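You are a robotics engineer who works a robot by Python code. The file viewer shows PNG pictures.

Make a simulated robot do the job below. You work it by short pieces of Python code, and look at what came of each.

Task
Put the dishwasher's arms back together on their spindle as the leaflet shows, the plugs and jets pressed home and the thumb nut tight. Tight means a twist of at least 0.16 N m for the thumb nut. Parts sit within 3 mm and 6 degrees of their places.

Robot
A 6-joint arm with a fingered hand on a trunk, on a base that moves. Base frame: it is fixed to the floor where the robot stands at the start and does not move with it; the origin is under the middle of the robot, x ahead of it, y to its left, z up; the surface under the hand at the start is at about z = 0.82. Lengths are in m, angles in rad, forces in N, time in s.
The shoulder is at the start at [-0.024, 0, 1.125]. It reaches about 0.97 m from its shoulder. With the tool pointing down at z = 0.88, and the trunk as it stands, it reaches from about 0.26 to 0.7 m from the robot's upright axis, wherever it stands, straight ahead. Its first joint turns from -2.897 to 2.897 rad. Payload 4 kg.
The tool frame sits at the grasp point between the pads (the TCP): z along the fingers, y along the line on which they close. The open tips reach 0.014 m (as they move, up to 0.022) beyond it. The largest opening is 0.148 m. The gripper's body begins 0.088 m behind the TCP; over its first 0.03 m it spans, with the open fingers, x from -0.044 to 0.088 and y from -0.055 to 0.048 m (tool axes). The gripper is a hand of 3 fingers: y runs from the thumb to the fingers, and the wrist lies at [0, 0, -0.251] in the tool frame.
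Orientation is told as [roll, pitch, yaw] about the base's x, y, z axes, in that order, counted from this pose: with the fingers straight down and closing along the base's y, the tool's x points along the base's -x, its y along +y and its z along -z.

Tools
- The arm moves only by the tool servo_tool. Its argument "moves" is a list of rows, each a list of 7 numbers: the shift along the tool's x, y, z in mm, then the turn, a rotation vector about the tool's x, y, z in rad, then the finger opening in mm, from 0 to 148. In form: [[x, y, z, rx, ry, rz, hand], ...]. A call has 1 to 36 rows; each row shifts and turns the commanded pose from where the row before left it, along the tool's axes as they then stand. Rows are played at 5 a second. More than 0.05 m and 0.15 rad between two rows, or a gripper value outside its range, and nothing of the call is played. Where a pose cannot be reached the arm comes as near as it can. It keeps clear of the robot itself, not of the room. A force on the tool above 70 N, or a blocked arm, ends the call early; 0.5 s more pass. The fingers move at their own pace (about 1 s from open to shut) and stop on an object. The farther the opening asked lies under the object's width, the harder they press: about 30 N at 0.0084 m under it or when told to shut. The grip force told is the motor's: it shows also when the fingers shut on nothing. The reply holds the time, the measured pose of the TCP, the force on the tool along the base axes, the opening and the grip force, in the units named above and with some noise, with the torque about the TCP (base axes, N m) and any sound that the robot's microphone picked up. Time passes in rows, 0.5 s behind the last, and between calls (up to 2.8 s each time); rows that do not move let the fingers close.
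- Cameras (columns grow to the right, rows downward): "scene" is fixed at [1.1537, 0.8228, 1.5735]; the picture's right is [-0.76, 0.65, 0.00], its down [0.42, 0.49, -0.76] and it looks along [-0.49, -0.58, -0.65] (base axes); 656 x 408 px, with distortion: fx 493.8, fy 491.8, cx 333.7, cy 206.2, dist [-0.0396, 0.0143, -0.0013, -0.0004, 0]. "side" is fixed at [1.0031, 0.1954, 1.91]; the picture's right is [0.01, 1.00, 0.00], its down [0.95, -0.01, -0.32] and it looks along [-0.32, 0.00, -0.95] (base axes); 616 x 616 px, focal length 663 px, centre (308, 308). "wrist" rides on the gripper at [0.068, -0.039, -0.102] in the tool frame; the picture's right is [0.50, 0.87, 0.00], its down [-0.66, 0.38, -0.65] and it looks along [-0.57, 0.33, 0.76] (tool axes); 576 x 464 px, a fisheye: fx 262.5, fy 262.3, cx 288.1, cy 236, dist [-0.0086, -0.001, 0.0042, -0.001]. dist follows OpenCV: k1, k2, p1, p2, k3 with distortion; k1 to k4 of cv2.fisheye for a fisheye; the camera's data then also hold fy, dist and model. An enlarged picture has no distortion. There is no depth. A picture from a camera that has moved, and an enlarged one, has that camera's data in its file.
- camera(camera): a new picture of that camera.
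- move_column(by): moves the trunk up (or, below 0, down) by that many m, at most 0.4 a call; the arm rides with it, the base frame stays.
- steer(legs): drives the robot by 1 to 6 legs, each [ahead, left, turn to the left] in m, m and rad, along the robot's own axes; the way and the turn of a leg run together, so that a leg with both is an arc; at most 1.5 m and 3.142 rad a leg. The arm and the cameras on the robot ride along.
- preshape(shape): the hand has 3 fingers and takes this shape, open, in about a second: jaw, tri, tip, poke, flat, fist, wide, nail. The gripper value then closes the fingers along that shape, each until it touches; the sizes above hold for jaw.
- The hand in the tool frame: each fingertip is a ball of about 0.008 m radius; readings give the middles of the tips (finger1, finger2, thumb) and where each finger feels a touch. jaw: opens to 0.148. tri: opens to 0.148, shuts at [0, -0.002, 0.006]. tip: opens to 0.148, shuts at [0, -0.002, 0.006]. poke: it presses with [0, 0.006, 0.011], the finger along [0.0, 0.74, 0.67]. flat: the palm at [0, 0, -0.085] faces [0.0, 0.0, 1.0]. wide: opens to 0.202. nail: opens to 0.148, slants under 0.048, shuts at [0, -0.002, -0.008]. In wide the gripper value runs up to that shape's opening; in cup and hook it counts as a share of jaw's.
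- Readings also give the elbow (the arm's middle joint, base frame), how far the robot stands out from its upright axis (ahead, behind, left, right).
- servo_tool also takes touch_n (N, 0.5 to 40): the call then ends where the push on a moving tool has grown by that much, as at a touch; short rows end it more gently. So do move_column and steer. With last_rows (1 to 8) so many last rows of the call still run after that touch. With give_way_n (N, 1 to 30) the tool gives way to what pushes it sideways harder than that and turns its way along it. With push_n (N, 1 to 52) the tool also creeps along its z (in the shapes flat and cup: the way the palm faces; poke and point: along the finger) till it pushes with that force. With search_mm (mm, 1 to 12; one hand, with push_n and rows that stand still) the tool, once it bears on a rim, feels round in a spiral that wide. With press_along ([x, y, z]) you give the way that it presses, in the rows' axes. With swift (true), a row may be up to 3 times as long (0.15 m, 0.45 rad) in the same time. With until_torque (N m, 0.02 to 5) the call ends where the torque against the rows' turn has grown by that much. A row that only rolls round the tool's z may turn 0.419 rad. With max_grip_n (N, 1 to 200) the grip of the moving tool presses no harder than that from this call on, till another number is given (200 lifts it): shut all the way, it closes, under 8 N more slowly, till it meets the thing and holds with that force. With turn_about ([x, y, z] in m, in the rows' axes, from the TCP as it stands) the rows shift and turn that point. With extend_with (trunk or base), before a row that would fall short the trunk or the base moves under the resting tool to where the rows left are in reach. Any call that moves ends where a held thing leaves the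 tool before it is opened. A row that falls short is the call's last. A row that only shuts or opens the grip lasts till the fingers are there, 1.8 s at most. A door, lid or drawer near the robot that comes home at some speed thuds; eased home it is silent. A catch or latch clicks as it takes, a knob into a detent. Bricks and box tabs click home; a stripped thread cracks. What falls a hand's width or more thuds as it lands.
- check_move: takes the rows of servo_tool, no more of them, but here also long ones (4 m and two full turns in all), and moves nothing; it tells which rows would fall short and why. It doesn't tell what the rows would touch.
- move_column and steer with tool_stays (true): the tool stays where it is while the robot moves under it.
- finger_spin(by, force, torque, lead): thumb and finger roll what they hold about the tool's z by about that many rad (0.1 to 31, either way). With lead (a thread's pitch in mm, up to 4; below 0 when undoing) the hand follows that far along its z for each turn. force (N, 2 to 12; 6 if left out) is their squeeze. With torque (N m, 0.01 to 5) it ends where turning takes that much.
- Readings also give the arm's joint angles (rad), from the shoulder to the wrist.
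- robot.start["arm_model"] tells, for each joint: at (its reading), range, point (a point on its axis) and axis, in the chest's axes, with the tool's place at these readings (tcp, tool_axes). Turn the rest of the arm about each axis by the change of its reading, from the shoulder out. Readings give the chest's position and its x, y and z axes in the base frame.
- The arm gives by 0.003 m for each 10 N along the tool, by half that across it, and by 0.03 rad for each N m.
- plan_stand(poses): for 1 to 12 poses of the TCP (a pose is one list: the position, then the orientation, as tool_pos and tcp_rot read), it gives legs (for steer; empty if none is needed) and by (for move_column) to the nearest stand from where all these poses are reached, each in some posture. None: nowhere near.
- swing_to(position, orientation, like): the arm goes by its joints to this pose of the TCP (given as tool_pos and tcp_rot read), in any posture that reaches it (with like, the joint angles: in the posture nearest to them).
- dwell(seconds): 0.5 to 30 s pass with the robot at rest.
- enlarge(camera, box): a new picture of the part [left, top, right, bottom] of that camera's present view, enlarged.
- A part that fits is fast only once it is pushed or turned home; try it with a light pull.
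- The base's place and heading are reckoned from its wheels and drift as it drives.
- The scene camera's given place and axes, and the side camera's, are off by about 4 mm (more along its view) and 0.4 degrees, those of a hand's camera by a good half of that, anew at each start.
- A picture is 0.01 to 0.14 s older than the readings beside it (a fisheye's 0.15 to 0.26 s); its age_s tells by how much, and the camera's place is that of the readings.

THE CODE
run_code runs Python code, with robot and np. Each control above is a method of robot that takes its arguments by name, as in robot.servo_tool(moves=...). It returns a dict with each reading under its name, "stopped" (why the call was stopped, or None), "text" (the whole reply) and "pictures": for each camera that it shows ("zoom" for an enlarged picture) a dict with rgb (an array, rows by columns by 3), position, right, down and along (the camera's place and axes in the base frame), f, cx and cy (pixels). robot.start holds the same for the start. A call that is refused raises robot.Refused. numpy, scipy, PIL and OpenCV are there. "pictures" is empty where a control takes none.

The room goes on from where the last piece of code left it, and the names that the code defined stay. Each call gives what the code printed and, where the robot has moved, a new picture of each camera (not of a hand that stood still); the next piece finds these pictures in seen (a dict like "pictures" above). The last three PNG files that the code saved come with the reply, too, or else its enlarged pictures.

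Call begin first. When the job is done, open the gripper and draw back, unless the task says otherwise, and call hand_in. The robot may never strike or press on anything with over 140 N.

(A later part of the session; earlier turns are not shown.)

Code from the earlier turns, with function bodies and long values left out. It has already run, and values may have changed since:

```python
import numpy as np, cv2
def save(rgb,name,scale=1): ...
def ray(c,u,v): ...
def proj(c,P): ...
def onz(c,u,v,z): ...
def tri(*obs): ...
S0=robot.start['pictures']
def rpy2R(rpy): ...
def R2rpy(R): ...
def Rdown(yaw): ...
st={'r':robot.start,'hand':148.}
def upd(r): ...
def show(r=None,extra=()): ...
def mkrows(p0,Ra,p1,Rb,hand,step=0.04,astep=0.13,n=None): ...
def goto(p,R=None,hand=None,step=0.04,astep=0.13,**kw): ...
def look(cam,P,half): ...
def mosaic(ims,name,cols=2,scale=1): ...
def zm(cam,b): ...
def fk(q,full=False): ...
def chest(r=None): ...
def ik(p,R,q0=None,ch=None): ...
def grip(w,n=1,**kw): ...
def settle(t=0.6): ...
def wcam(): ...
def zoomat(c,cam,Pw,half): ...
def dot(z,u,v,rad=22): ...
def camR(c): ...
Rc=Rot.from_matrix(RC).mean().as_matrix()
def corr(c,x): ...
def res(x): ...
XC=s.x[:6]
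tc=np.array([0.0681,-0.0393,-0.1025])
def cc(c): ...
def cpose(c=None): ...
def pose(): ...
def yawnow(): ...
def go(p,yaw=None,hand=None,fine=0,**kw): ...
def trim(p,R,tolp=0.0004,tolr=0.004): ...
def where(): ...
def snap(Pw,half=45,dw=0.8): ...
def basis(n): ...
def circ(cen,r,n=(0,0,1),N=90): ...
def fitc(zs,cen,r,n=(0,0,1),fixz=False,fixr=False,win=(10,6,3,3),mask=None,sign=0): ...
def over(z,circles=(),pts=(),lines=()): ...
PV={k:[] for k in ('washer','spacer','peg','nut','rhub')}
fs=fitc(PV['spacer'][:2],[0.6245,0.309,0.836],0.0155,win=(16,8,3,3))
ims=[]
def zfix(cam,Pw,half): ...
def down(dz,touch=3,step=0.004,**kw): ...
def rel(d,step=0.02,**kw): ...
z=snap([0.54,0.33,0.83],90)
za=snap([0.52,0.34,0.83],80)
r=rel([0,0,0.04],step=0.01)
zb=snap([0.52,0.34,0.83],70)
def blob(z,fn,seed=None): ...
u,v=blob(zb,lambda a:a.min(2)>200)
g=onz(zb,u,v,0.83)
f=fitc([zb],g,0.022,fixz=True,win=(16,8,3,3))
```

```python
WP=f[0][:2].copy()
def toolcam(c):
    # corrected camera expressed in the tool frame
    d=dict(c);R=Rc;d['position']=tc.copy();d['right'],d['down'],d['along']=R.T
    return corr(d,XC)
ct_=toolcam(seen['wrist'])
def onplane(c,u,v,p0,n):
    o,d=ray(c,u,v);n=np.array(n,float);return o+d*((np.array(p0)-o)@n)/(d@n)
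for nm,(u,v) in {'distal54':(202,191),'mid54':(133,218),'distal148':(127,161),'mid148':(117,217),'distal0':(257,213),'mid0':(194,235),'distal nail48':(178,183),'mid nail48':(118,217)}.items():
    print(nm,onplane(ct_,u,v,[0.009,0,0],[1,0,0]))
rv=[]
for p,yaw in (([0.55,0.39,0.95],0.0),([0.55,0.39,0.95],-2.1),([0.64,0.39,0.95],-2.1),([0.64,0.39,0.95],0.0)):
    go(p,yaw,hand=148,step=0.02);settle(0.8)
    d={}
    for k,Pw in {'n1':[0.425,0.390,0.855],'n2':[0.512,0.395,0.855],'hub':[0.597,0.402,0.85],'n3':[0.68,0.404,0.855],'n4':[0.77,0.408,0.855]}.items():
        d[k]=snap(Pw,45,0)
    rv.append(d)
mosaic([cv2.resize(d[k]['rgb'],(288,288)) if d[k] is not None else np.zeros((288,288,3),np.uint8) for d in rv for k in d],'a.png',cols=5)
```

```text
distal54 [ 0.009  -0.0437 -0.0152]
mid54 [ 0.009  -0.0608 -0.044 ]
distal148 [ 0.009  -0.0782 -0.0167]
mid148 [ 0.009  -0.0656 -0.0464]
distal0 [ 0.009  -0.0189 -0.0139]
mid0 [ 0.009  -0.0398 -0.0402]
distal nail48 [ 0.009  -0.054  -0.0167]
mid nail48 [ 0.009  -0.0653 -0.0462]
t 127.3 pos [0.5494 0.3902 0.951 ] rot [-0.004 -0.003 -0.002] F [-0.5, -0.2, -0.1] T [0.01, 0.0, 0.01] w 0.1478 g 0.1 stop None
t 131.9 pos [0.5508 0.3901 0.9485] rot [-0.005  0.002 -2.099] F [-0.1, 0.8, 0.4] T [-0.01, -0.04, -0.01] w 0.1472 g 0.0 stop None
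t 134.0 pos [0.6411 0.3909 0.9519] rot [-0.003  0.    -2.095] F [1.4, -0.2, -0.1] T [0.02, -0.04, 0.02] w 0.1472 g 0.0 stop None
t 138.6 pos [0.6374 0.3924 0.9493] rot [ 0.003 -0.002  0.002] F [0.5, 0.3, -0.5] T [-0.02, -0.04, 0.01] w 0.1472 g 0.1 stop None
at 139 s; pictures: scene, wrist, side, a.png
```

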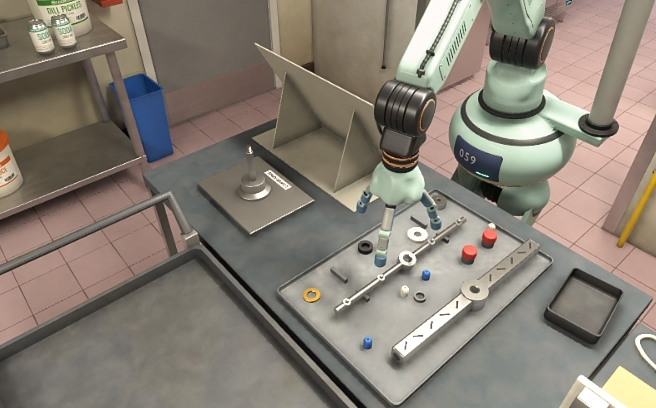

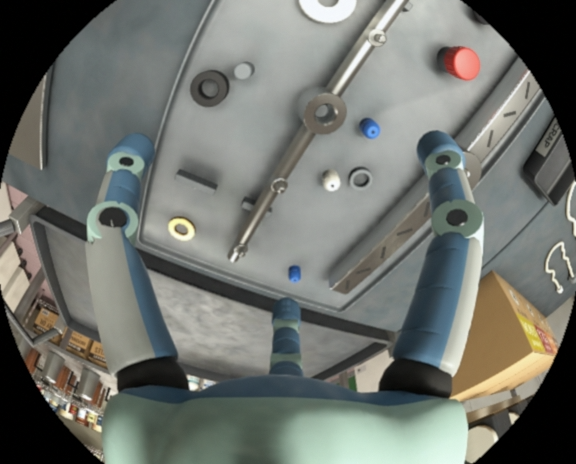

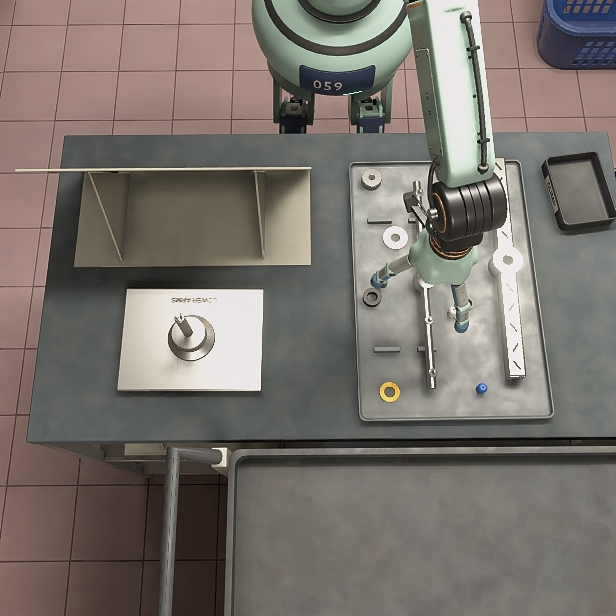

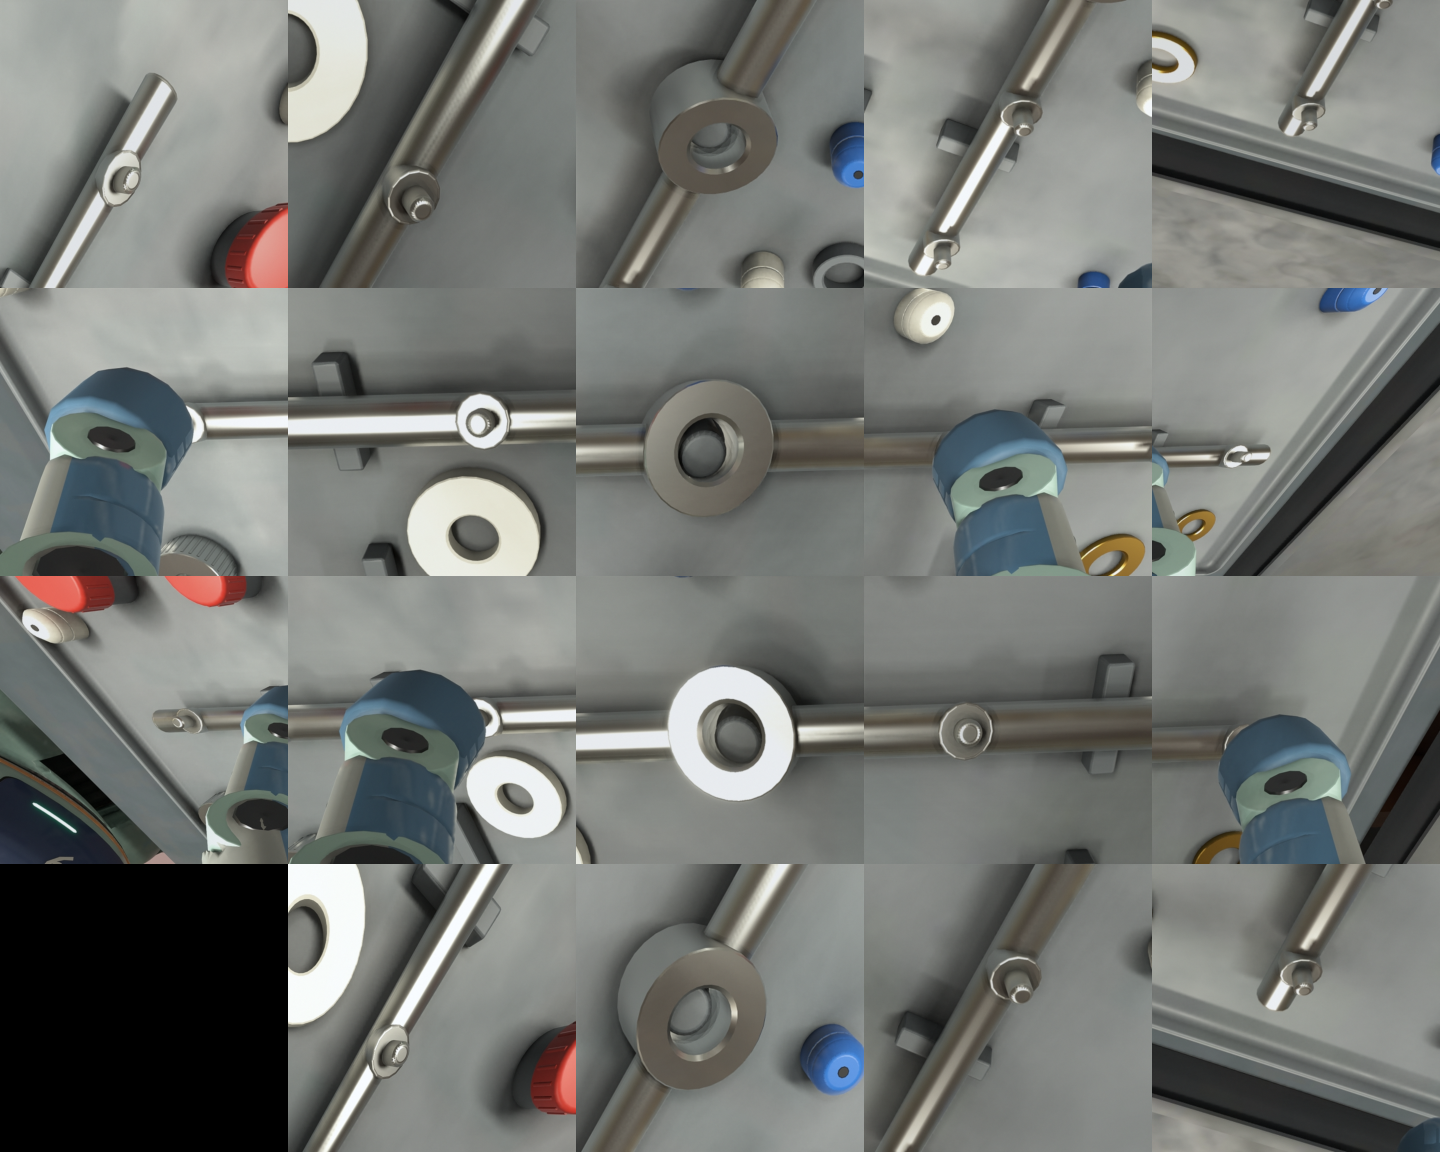

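```python
def T(*o): return tri(*[(z,(u%288)*2+0.5,(v%288)*2+0.5) for z,u,v in o])
N1=T((rv[0]['n1'],131,180),(rv[2]['n1'],177,722));N2=T((rv[0]['n2'],421,210),(rv[1]['n2'],480,423),(rv[3]['n2'],400,1053))
N3=T((rv[0]['n3'],1025,131),(rv[2]['n3'],969,734),(rv[3]['n3'],1022,995));N4=T((rv[0]['n4'],1310,127),(rv[1]['n4'],1247,457),(rv[3]['n4'],1305,989))
print(N1,N2,N3,N4,sep='\n')
RH=fitc([d['hub'] for d in rv],[0.597,0.401,0.85],0.016,win=(20,10,4,3));print(RH)
b2=T((rv[0]['n2'],413,196),(rv[1]['n2'],483,421),(rv[3]['n2'],389,1052));print('nipple base',b2)
f=fitc([rv[1]['n2']],[*WP,0.83],0.022,fixz=True);print(f)
mosaic([over(d['hub'],[RH[0]]) for d in rv]+[over(rv[1]['n2'],[f[0]])],'a.png',cols=3)
```

```text
(array([0.4314, 0.3996, 0.856 ]), [0.0005, 0.0005])
(array([0.5226, 0.4008, 0.8558]), [0.0006, 0.0001, 0.0006])
(array([0.6723, 0.4043, 0.8567]), [0.0007, 0.0002, 0.0008])
(array([0.7621, 0.406 , 0.857 ]), [0.0007, 0.0009, 0.0011])
(array([0.5976, 0.4014, 0.8518, 0.0182]), 1.39)
nipple base (array([0.5224, 0.3988, 0.8482]), [0.0006, 0.0002, 0.0005])
(array([0.5124, 0.3528, 0.83  , 0.022 ]), 0.26)
at 139 s; pictures: a.png
```

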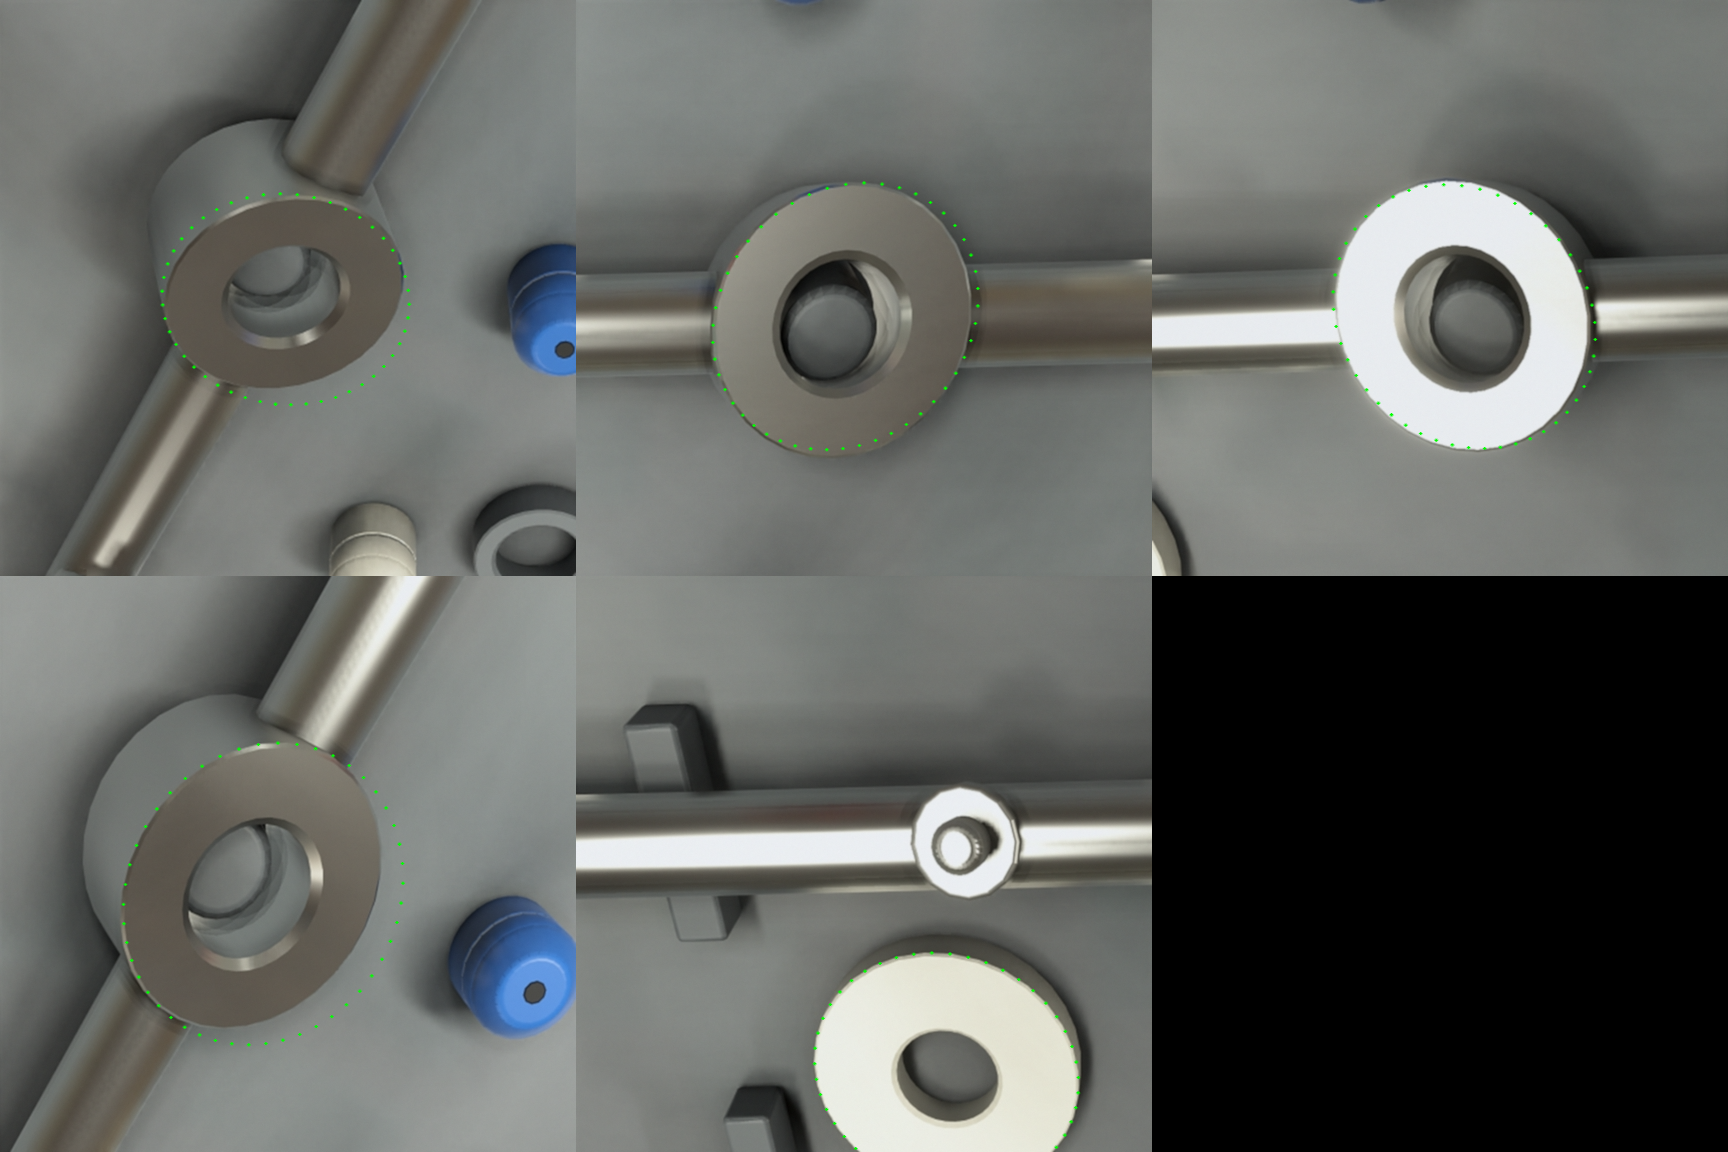

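```python
z=rv[1]['n2']
print([onz(z,u,v,0.833) for u,v in [(102,362),(150,362),(150,542),(204,539)]])
go([0.5125,0.353,0.90],0.09,hand=52,step=0.02)
grip(52,3)
go([0.5125,0.353,0.865],0.09,step=0.01,fine=1)
def findwhite(z,h):
    u,v=blob(z,lambda a:a.min(2)>190);return onz(z,u,v,h)
z=snap([0.5125,0.353,0.83],80);f=fitc([z],findwhite(z,0.83),0.022,fixz=True,win=(16,8,3,3));print(f);p,R=where();show(extra=['fingertips'])
def tipsw(p=None,R=None):
    if p is None: p,R=pose()
    return np.array(st['r']['fingertips'])@R.T+p
tp=tipsw();print(tp)
save(over(z,[f[0]]+[np.r_[t[:2],0.831,0.009] for t in tp]),'a.png',1.5)
```

```text
[array([0.4739, 0.3788, 0.833 ]), array([0.4814, 0.3787, 0.833 ]), array([0.4747, 0.3472, 0.833 ]), array([0.4839, 0.3477, 0.833 ])]
t 141.4 pos [0.5123 0.3543 0.9019] rot [-0.003 -0.003  0.091] F [-0.2, 0.0, -0.3] T [0.01, 0.02, -0.01] w 0.0504 g 0.0 stop None
t 143.4 pos [0.512  0.3548 0.8637] rot [-0.004 -0.001  0.1  ] F [-0.4, 0.0, -0.1] T [0.01, 0.02, -0.02] w 0.0513 g 0.0 stop None
(array([0.5128, 0.3541, 0.83  , 0.0221]), 0.25)
  true-ish [0.5127 0.3528 0.8632] [0.0041 0.0053 0.0892]
t 145.1 pos [0.5125 0.353  0.8616] rot [0.004 0.005 0.089] F [-0.8, 0.1, -0.2] T [-0.01, -0.01, 0.0] w 0.0513 g 0.1 stop None
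   fingertips [[0.0292, 0.0172, 0.0068], [-0.0293, 0.0165, 0.0054], [0.0005, -0.0341, 0.0063]]
[[0.4821 0.3673 0.8566]
 [0.5404 0.3718 0.8577]
 [0.5153 0.3188 0.8568]]
at 145 s; pictures: scene, wrist, side, a.png
```

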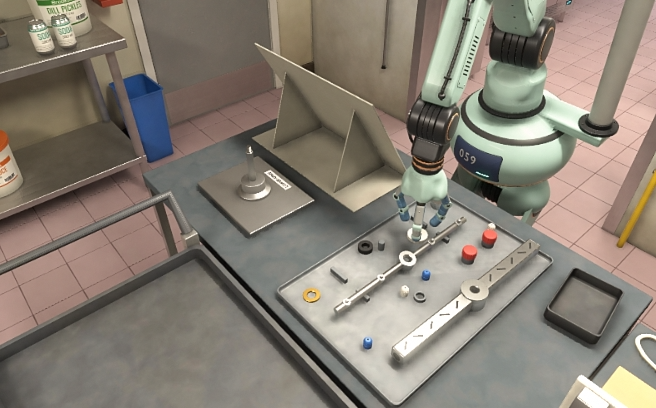

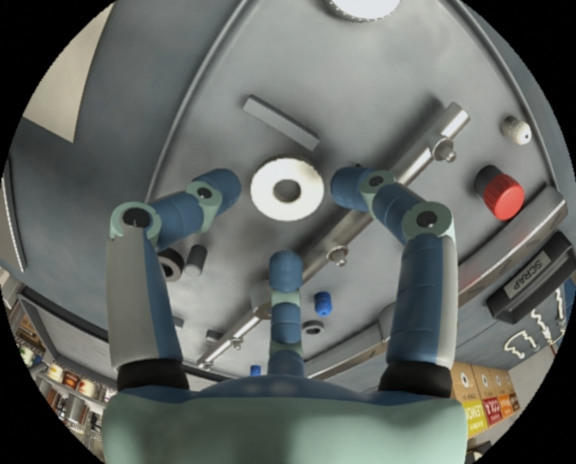

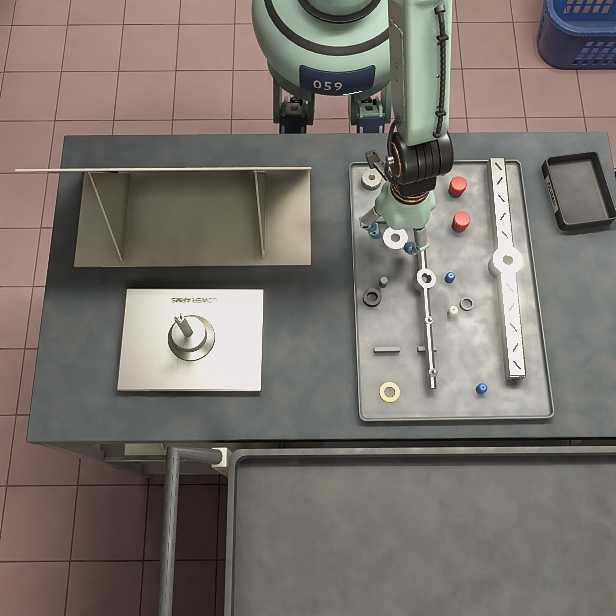

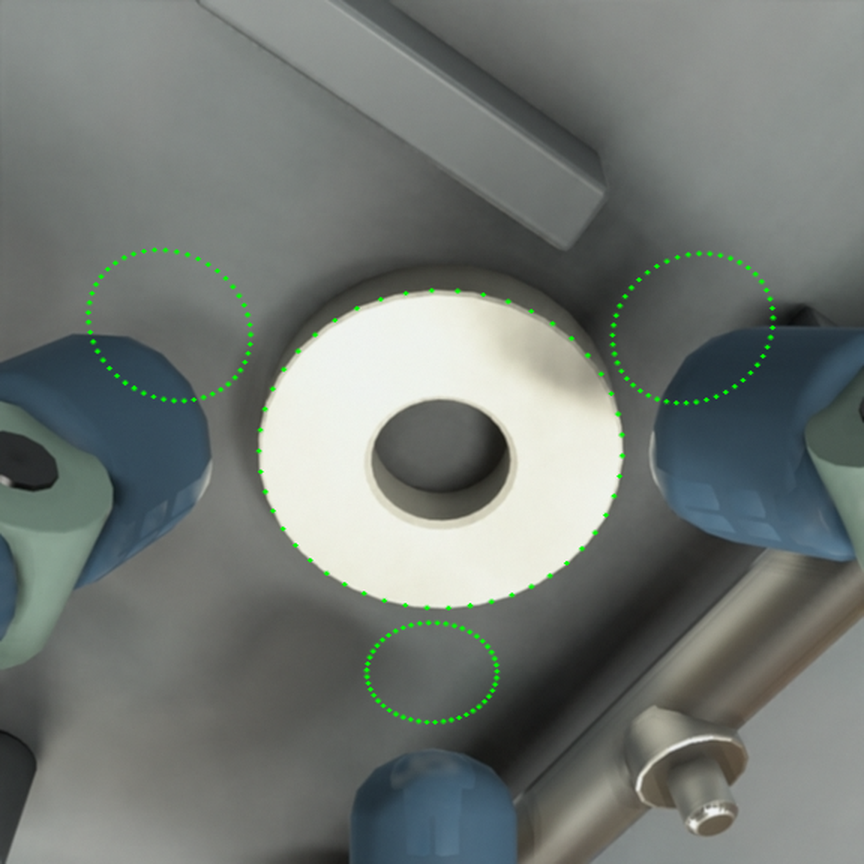

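```python
def tch(r=None):
    r=r or st['r'];return r.get('touch')
r=goto([0.5128,0.3537,0.846],Rdown(0.09),step=0.005,touch_n=3);print(tch());where()
r=down(0.012,2.5,0.0015);print(tch(),r['fingertips']);where()
z=snap([0.5125,0.353,0.83],90);save(z['rgb'],'a.png')
save(zfix('scene',[0.5125,0.353,0.84],55)['rgb'],'b.png');show()
```

```text
t 146.3 pos [0.5127 0.3533 0.8451] rot [-0.003  0.     0.091] F [0.3, -0.4, -1.0] T [0.06, -0.02, 0.01] w 0.0513 g 0.1 stop None
None
  true-ish [0.512  0.3522 0.8455] [-0.0023 -0.0011  0.0894]
t 148.2 pos [0.5108 0.3533 0.8392] rot [-0.003  0.     0.091] F [0.9, 0.4, 0.1] T [0.02, 0.03, 0.0] w 0.0518 g 0.1 stop stopped in row 7: the force on the tool changed by as much as was asked; the commanded pose now lies on the row's line, as far along as the tool got
[[0.0286, 0.0168, 0.015], None, None] [[0.0292, 0.0172, 0.0068], [-0.0293, 0.0165, 0.0054], [0.0005, -0.0341, 0.0063]]
  true-ish [0.5126 0.3535 0.8392] [-0.0016 -0.0004  0.0878]
t 149.1 pos [0.5108 0.3532 0.8391] rot [-0.003 -0.002  0.091] F [0.7, -0.2, -0.9] T [-0.01, -0.01, 0.01] w 0.0524 g 0.0 stop None
at 149 s; pictures: scene, wrist, side, a.png, b.png
```

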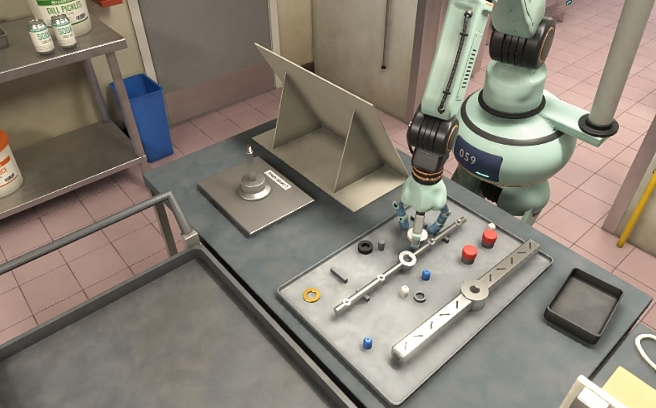

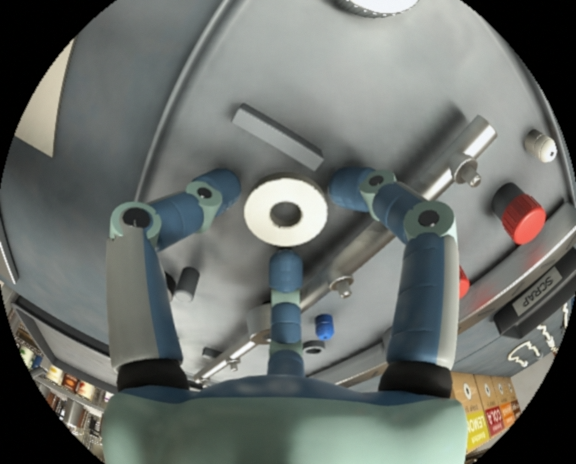

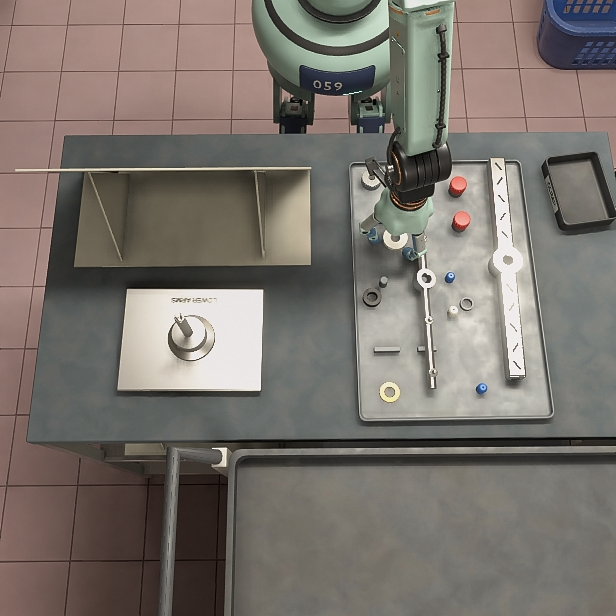

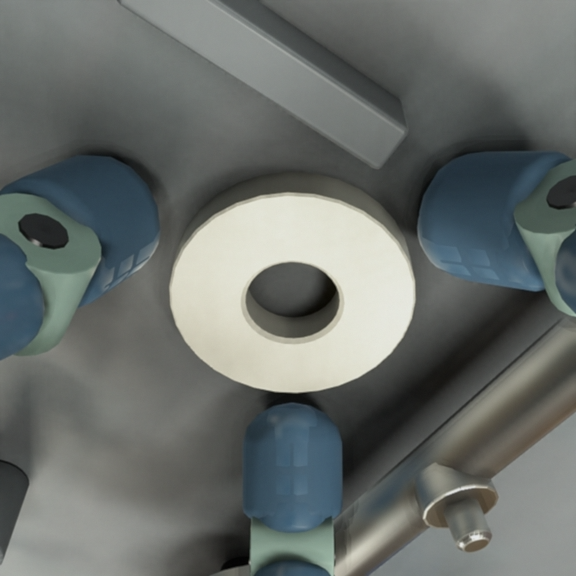

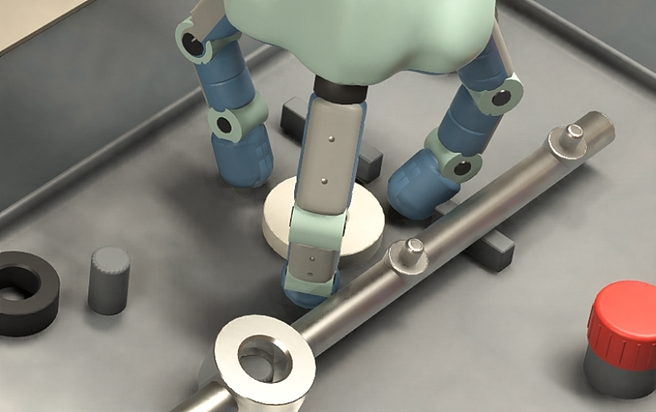

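```python
r=grip(0,2,max_grip_n=7);show();print(tch(),r['fingertips'])
r=settle(0.5);show()
za=snap([0.5125,0.353,0.83],90,0)
r=rel([0,0,0.024],step=0.006);print(tch(),r['fingertips'])
p,R=pose()
zb=snap(p-[0,0,0.009],90)
mosaic([za['rgb'],zb['rgb']],'a.png')
save(zfix('scene',[0.5125,0.353,0.85],55)['rgb'],'b.png');show()
```

```text
t 150.2 pos [0.5108 0.3533 0.8395] rot [-0.003 -0.002  0.091] F [0.1, -1.0, 2.0] T [-0.01, 0.0, 0.03] w 0.0369 g 7.1 stop None
[[0.0192, 0.0107, 0.0079], [-0.0186, 0.0107, 0.008], [0.0002, -0.0196, 0.0076]] [[0.0235, 0.0129, 0.0061], [-0.0233, 0.014, 0.0061], [0.0004, -0.0272, 0.0055]]
t 150.7 pos [0.5108 0.3532 0.8396] rot [-0.003 -0.002  0.091] F [0.7, 0.2, 0.0] T [-0.01, -0.01, 0.03] w 0.0373 g 7.4 stop None
t 151.9 pos [0.5135 0.3535 0.8643] rot [-0.003 -0.002  0.091] F [0.2, -0.7, -0.2] T [-0.01, -0.03, 0.0] w 0.0327 g 6.9 stop None
[[0.0189, 0.0076, 0.0136], [-0.0188, 0.0093, 0.0129], [-0.0002, -0.0231, 0.0142]] [[0.0192, 0.0117, 0.0056], [-0.0188, 0.0106, 0.0048], [-0.0003, -0.0218, 0.0056]]
t 152.7 pos [0.5134 0.3534 0.864 ] rot [-0.003 -0.002  0.091] F [0.3, 0.7, 0.6] T [-0.04, 0.0, -0.03] w 0.0327 g 7.3 stop None
at 153 s; pictures: scene, wrist, side, a.png, b.png
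```

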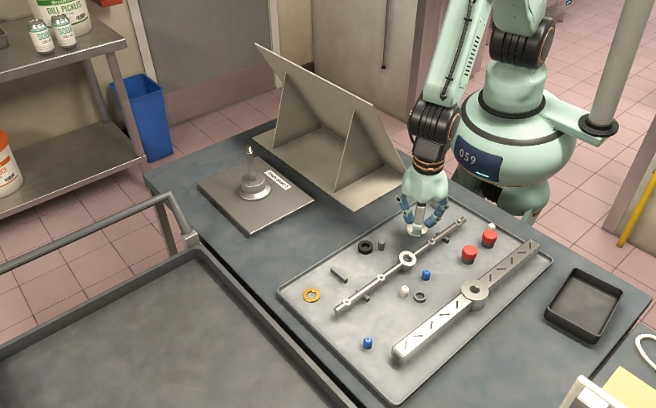

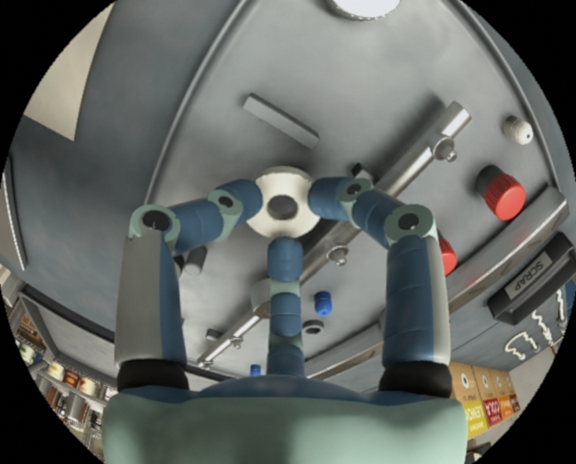

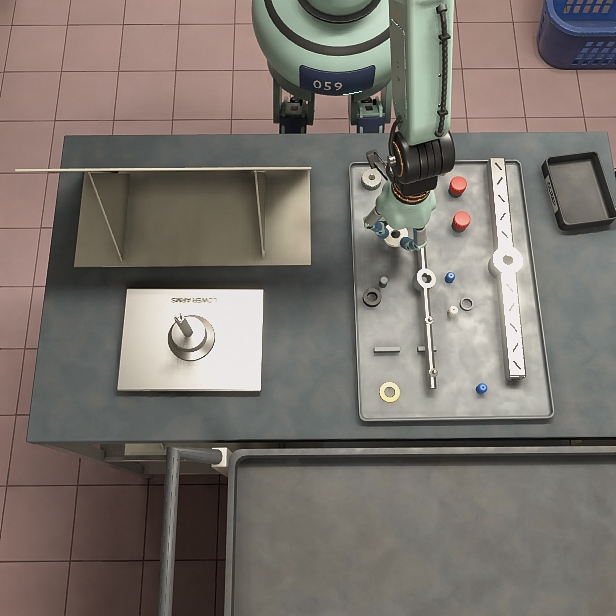

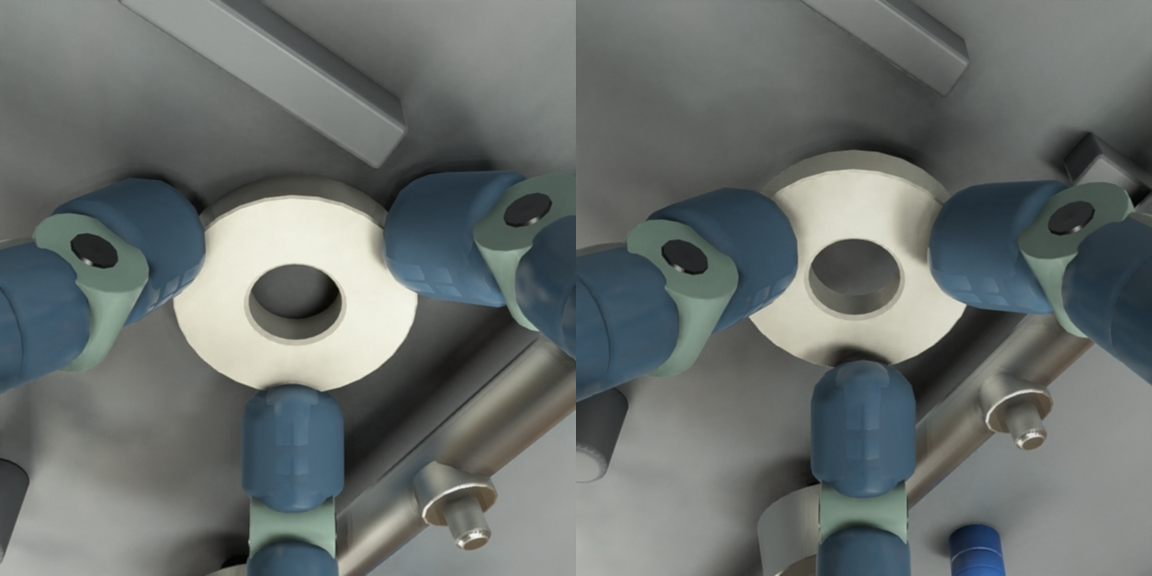

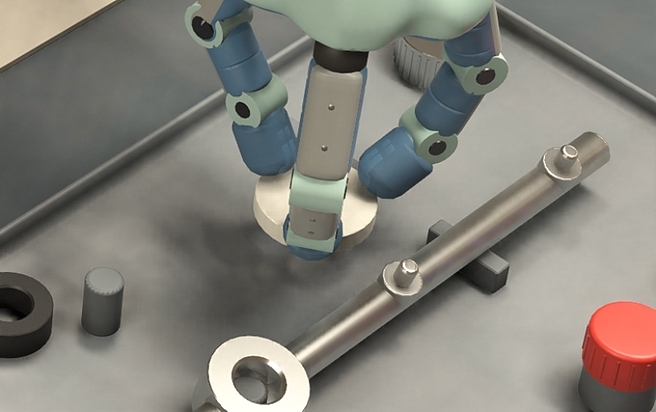

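```python
p,R=pose();print(fitc([zb],p-[0,0,0.016],0.022,fixr=True,win=(16,8,3,3)),p)
r=rel([0,0,-0.012],step=0.004,touch_n=3);print(tch(),r['fingertips'])
za=snap(p-[0,0,0.025],90,0.5)
save(za['rgb'],'a.png');save(zfix('scene',[0.5125,0.353,0.85],55)['rgb'],'b.png');show();print(st['r']['text'])
```

```text
(array([0.5159, 0.352 , 0.8499, 0.022 ]), 0.28) [0.5149 0.3538 0.8635]
t 153.9 pos [0.5117 0.3537 0.8528] rot [-0.003 -0.002  0.091] F [-0.5, 0.5, 0.4] T [0.01, -0.01, -0.02] w 0.0328 g 7.2 stop None
[[0.0191, 0.0083, 0.0142], [-0.0191, 0.0087, 0.0126], [0.0005, -0.0225, 0.0138]] [[0.0192, 0.0117, 0.0056], [-0.0188, 0.0106, 0.0048], [-0.0003, -0.0218, 0.0056]]
t 154.4 pos [0.5116 0.3536 0.8529] rot [-0.003 -0.002  0.091] F [-0.1, 0.4, 0.2] T [-0.02, -0.03, 0.0] w 0.0328 g 7.7 stop None
clock: 154.4
tool_pos: [0.5116, 0.3536, 0.8529]
tcp_rot: [-0.003, -0.002, 0.091]
wrist_force: [-0.1, 0.4, 0.2]
mean force: [0.37, -0.4, -0.01]
wrist_torque: [-0.02, -0.03, 0.0]
width: 0.0328
gripper_force: 7.7
shape: jaw
fingertips: [[0.0192, 0.0117, 0.0056], [-0.0188, 0.0106, 0.0048], [-0.0003, -0.0218, 0.0056]]
touch: [[0.019, 0.0075, 0.0145], [-0.0192, 0.0085, 0.0129], [-0.0001, -0.0231, 0.0146]]
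joint angles: [-0.23, 0.52, 0.0, 2.056, -0.079, 0.436, -1.354]
elbow: [0.3356, 0.3013, 1.4012]
trunk travel left (down, up): [-0.275, 0.042]
robot x, y, heading: [0.1103, 0.2522, 0.001]
stands out: [0.46, 0.278, 0.33, 0.26]
chest position: [0.0568, 0.2513, 1.1287]
chest axes: [[0.9912, 0.0057, -0.1322], [-0.0058, 1.0, 0.0], [0.1322, 0.0008, 0.9912]]
at 154 s; pictures: scene, wrist, side, a.png, b.png
```

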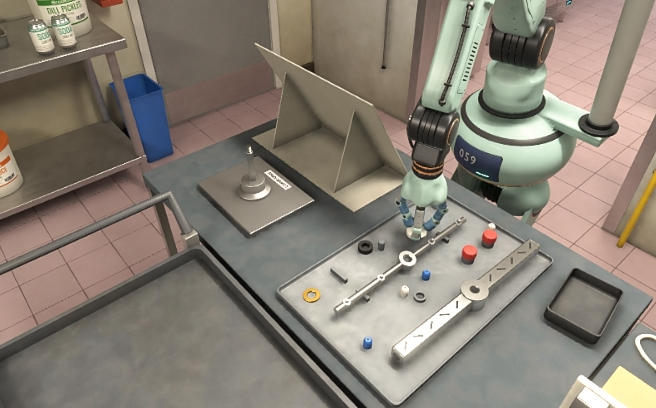

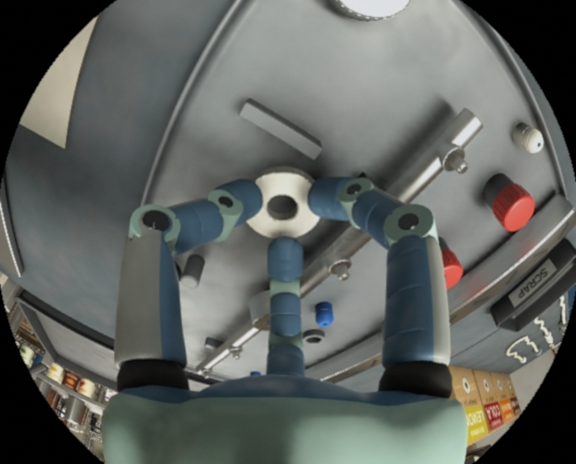

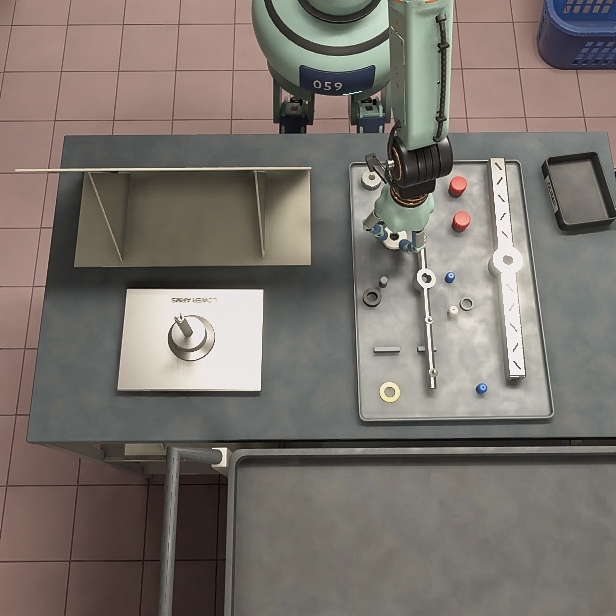

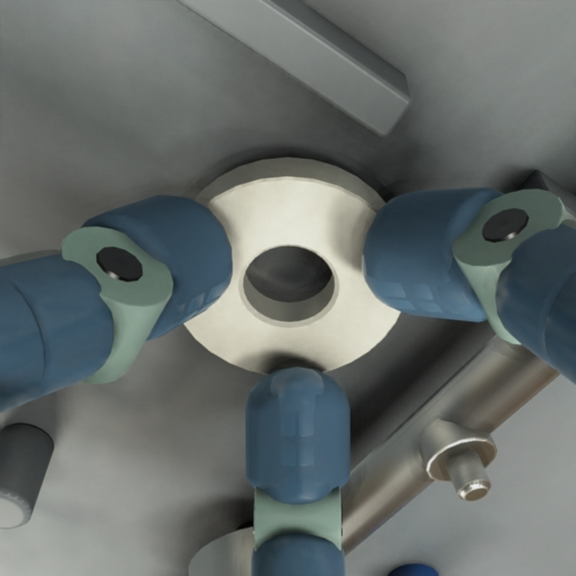

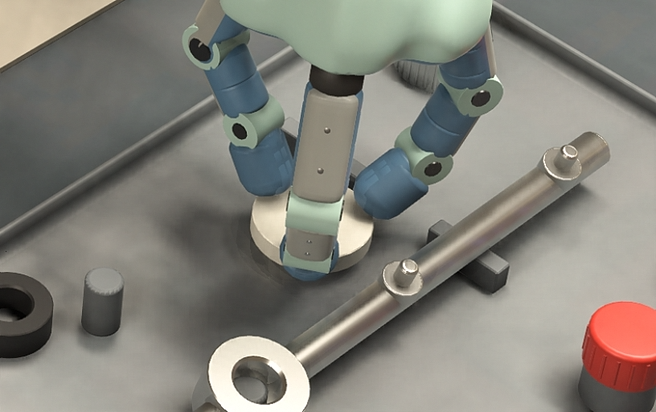

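```python
r=goto([0.515,0.35,0.872],Rdown(0.09),step=0.005);print(tch())
r=goto([0.59,0.30,0.872],Rdown(0.0),step=0.012);print(tch())
r=goto([0.66,0.205,0.872],Rdown(0.0),step=0.012);print(tch());st['yaw']=0
r=goto([0.66,0.205,0.848],Rdown(0.0),step=0.005,touch_n=3);print(tch())
r=down(0.014,2.5,0.0015);print(tch());where()
save(zfix('scene',[0.66,0.205,0.85],55)['rgb'],'b.png')
```

```text
t 155.7 pos [0.515  0.3498 0.8736] rot [-0.004 -0.001  0.088] F [0.0, 1.0, -0.1] T [0.02, 0.0, 0.0] w 0.0328 g 7.1 stop None
[[0.0192, 0.0074, 0.0136], [-0.0199, 0.0088, 0.0126], [0.0002, -0.023, 0.0145]]
t 157.7 pos [0.5887 0.3008 0.8714] rot [-0.005  0.001  0.004] F [-0.1, 0.2, -0.3] T [-0.01, -0.04, -0.02] w 0.0328 g 7.2 stop None
[[0.0197, 0.0082, 0.0144], [-0.0185, 0.0088, 0.0129], [0.0004, -0.0233, 0.0142]]
t 160.1 pos [0.6584 0.2058 0.8707] rot [-0.002  0.003 -0.005] F [-0.3, -0.2, 0.6] T [-0.03, 0.01, 0.0] w 0.0328 g 6.7 stop None
[[0.0183, 0.008, 0.0142], [-0.019, 0.0093, 0.0131], [0.0, -0.0225, 0.014]]
t 161.5 pos [0.6574 0.2051 0.8487] rot [0.005 0.001 0.002] F [0.1, 0.5, 0.6] T [0.01, -0.02, 0.01] w 0.0328 g 7.1 stop None
[[0.0185, 0.0075, 0.0146], [-0.0196, 0.0089, 0.0128], [-0.0001, -0.0233, 0.0137]]
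t 163.6 pos [0.6576 0.2074 0.8391] rot [ 0.005 -0.001  0.002] F [0.3, -0.8, 1.2] T [-0.06, 0.0, 0.03] w 0.0328 g 6.9 stop stopped in row 8: the force on the tool changed by as much as was asked; the commanded pose now lies on the row's line, as far along as the tool got
[[0.0176, 0.0084, 0.0139], [-0.0193, 0.0079, 0.0133], [0.0014, -0.0233, 0.0133]]
  true-ish [0.6586 0.2067 0.8407] [0.0047 0.0002 0.0004]
at 164 s; pictures: scene, wrist, side, b.png
```

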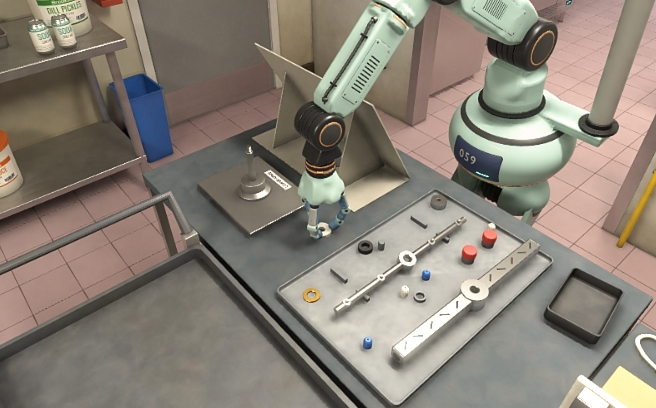

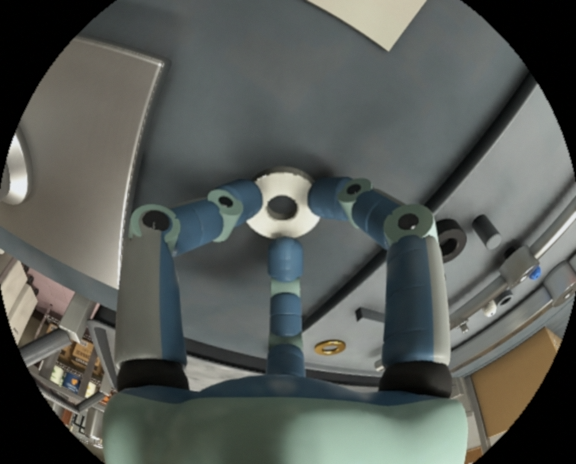

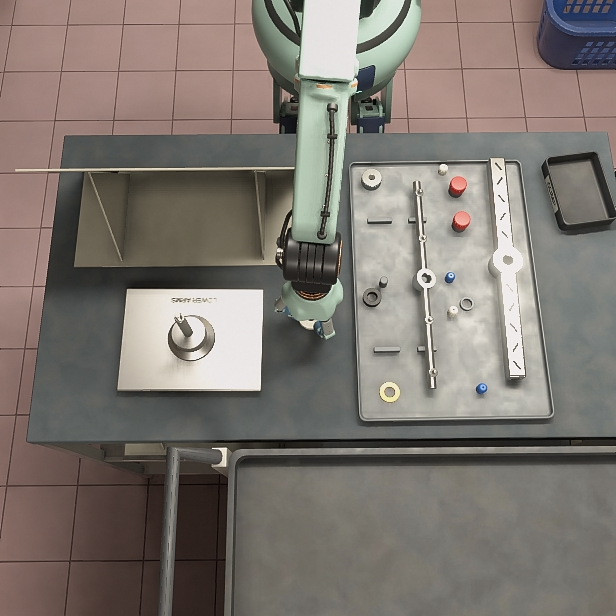

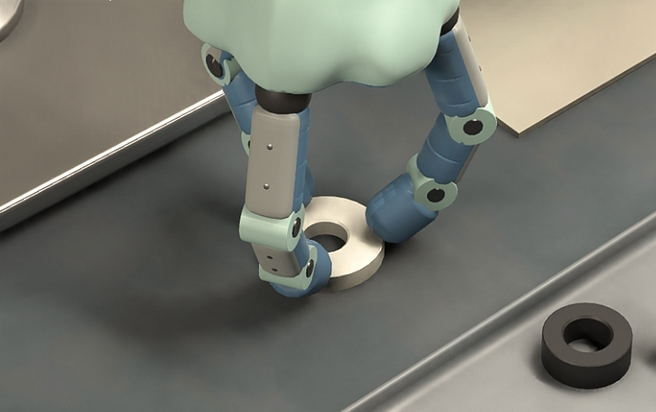

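```python
def leafclear(q=None,pts=None):
    if pts is None:
        c,C=chest();pts=fk(q if q is not None else st['r']['joint angles'],True)[2]@C.T+c
    E=np.linspace([0.522,-0.21,1.089],[0.522,0.203,1.089],42)
    out=[]
    for a,b in ((pts[1],pts[3]),(pts[4],pts[5])):
        L=np.linspace(a,b,30);out.append(np.linalg.norm(L[:,None]-E[None],axis=2).min())
    return np.round(out,3)
print(leafclear())
r=grip(56,2);r=rel([0,0,0.045],step=0.01)
upd(robot.preshape(shape='nail'));r=grip(50,4);show(extra=['fingertips'])
z=snap([0.66,0.205,0.827],80);f=fitc([z],findwhite(z,0.827),0.022,fixr=True,win=(16,8,3,3));print(f)
W=f[0][:3]
go([W[0],W[1],0.845],0.0,step=0.01,fine=1)
z=snap(W,90);f=fitc([z],W,0.022,fixr=True,win=(16,8,3,3));print(f);p,R=where();tp=tipsw();print(tp)
save(over(z,[f[0]]+[np.r_[t[:2],0.827,0.008] for t in tp]),'a.png',1.5)
```

```text
[0.265 0.104]
t 166.2 pos [0.6577 0.2065 0.8864] rot [ 0.005 -0.001  0.002] F [-0.2, 0.2, 0.5] T [-0.01, 0.02, 0.0] w 0.0565 g 0.0 stop None
t 169.8 pos [0.658  0.2065 0.8864] rot [ 0.005 -0.001  0.002] F [0.2, -0.5, 0.3] T [0.01, -0.04, -0.03] w 0.0497 g 0.2 stop None
   fingertips [[0.0281, 0.0161, -0.0069], [-0.028, 0.0151, -0.0068], [-0.0011, -0.0329, -0.0067]]
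(array([0.6597, 0.204 , 0.8275, 0.022 ]), 0.24)
t 172.0 pos [0.6586 0.2022 0.8438] rot [0.005 0.001 0.002] F [-0.6, 0.3, 0.1] T [0.01, -0.01, 0.0] w 0.0497 g 0.1 stop None
(array([0.6605, 0.2022, 0.8268, 0.022 ]), 0.24)
  true-ish [0.6612 0.2033 0.8449] [-0.0077  0.0003  0.0006]
[[0.6331 0.2194 0.8517]
 [0.6899 0.2204 0.8517]
 [0.6624 0.1704 0.8518]]
at 174 s; pictures: scene, wrist, side, a.png
```

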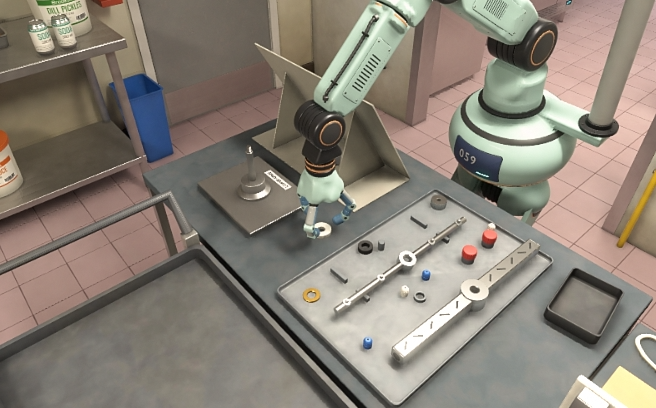

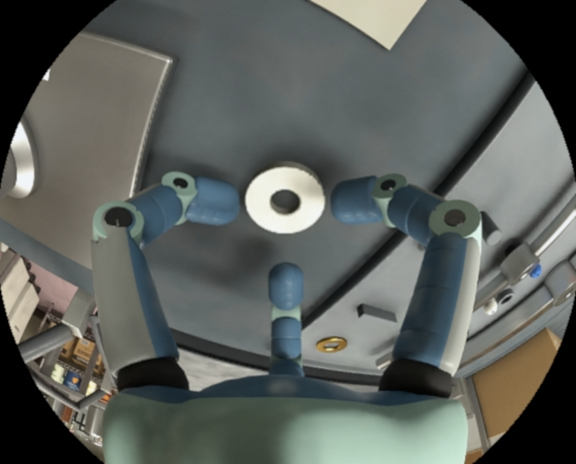

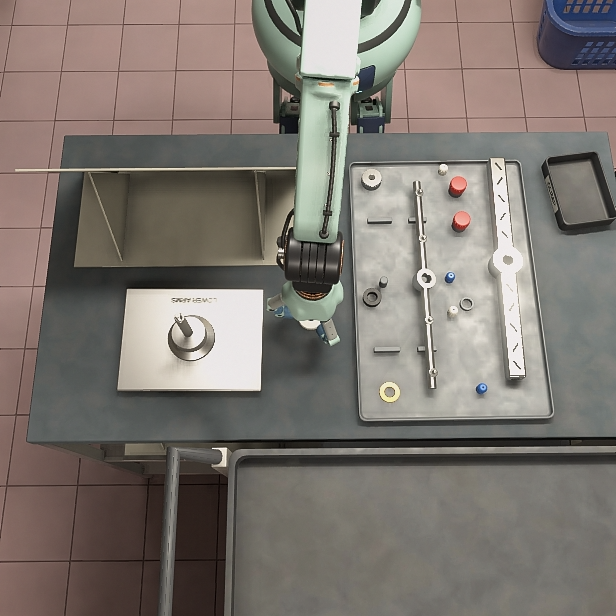

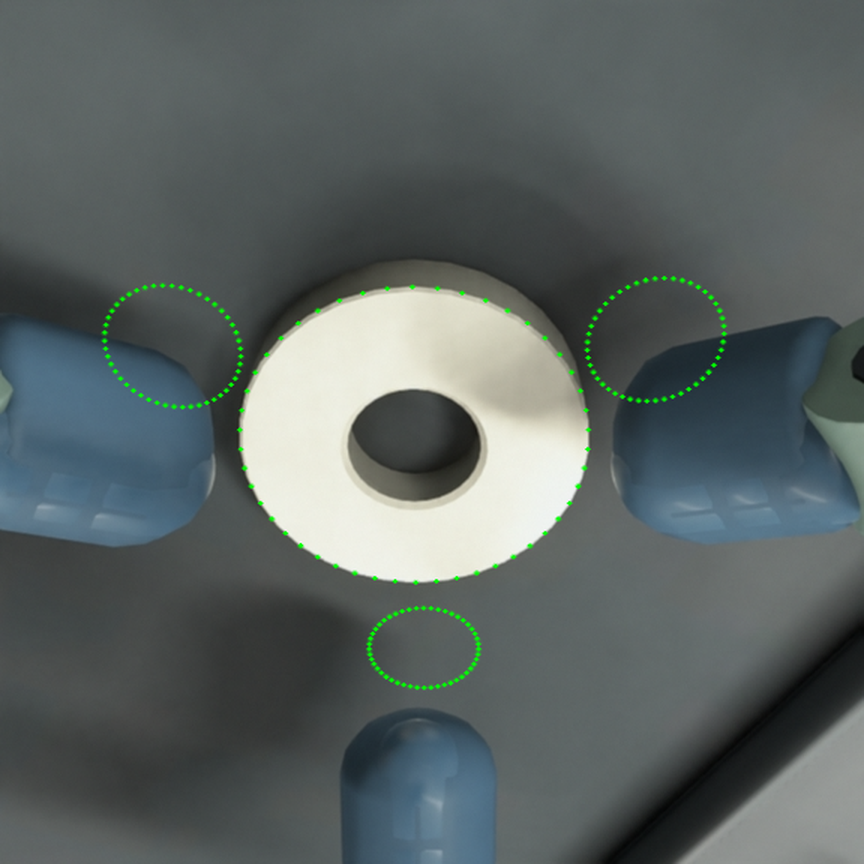

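```python
r=goto([0.6605,0.2024,0.832],Rdown(0),step=0.004,touch_n=3);print(tch());where()
r=down(0.014,2.5,0.0015);print(tch(),r['fingertips']);where()
za=snap(W,90,0.5)
mosaic([za['rgb'],zfix('scene',[0.66,0.205,0.84],45)['rgb']],'a.png')
```

```text
t 175.1 pos [0.6603 0.2041 0.8314] rot [0.004 0.002 0.002] F [0.7, -0.3, 0.5] T [0.02, -0.02, -0.05] w 0.0497 g 0.1 stop None
None
  true-ish [0.6603 0.2039 0.8325] [ 0.0059  0.0012 -0.0004]
t 177.6 pos [0.6591 0.2039 0.8208] rot [0.004 0.002 0.002] F [0.1, -0.6, -0.1] T [-0.02, -0.01, -0.03] w 0.0497 g 0.0 stop stopped in row 10: the force on the tool changed by as much as was asked; the commanded pose now lies on the row's line, as far along as the tool got
[[0.026, 0.0135, 0.0008], None, None] [[0.0295, 0.0161, -0.007], [-0.0276, 0.0164, -0.0068], [-0.0011, -0.0329, -0.0067]]
  true-ish [0.6593 0.2042 0.8217] [0.0063 0.0003 0.0019]
at 178 s; pictures: scene, wrist, side, a.png
```

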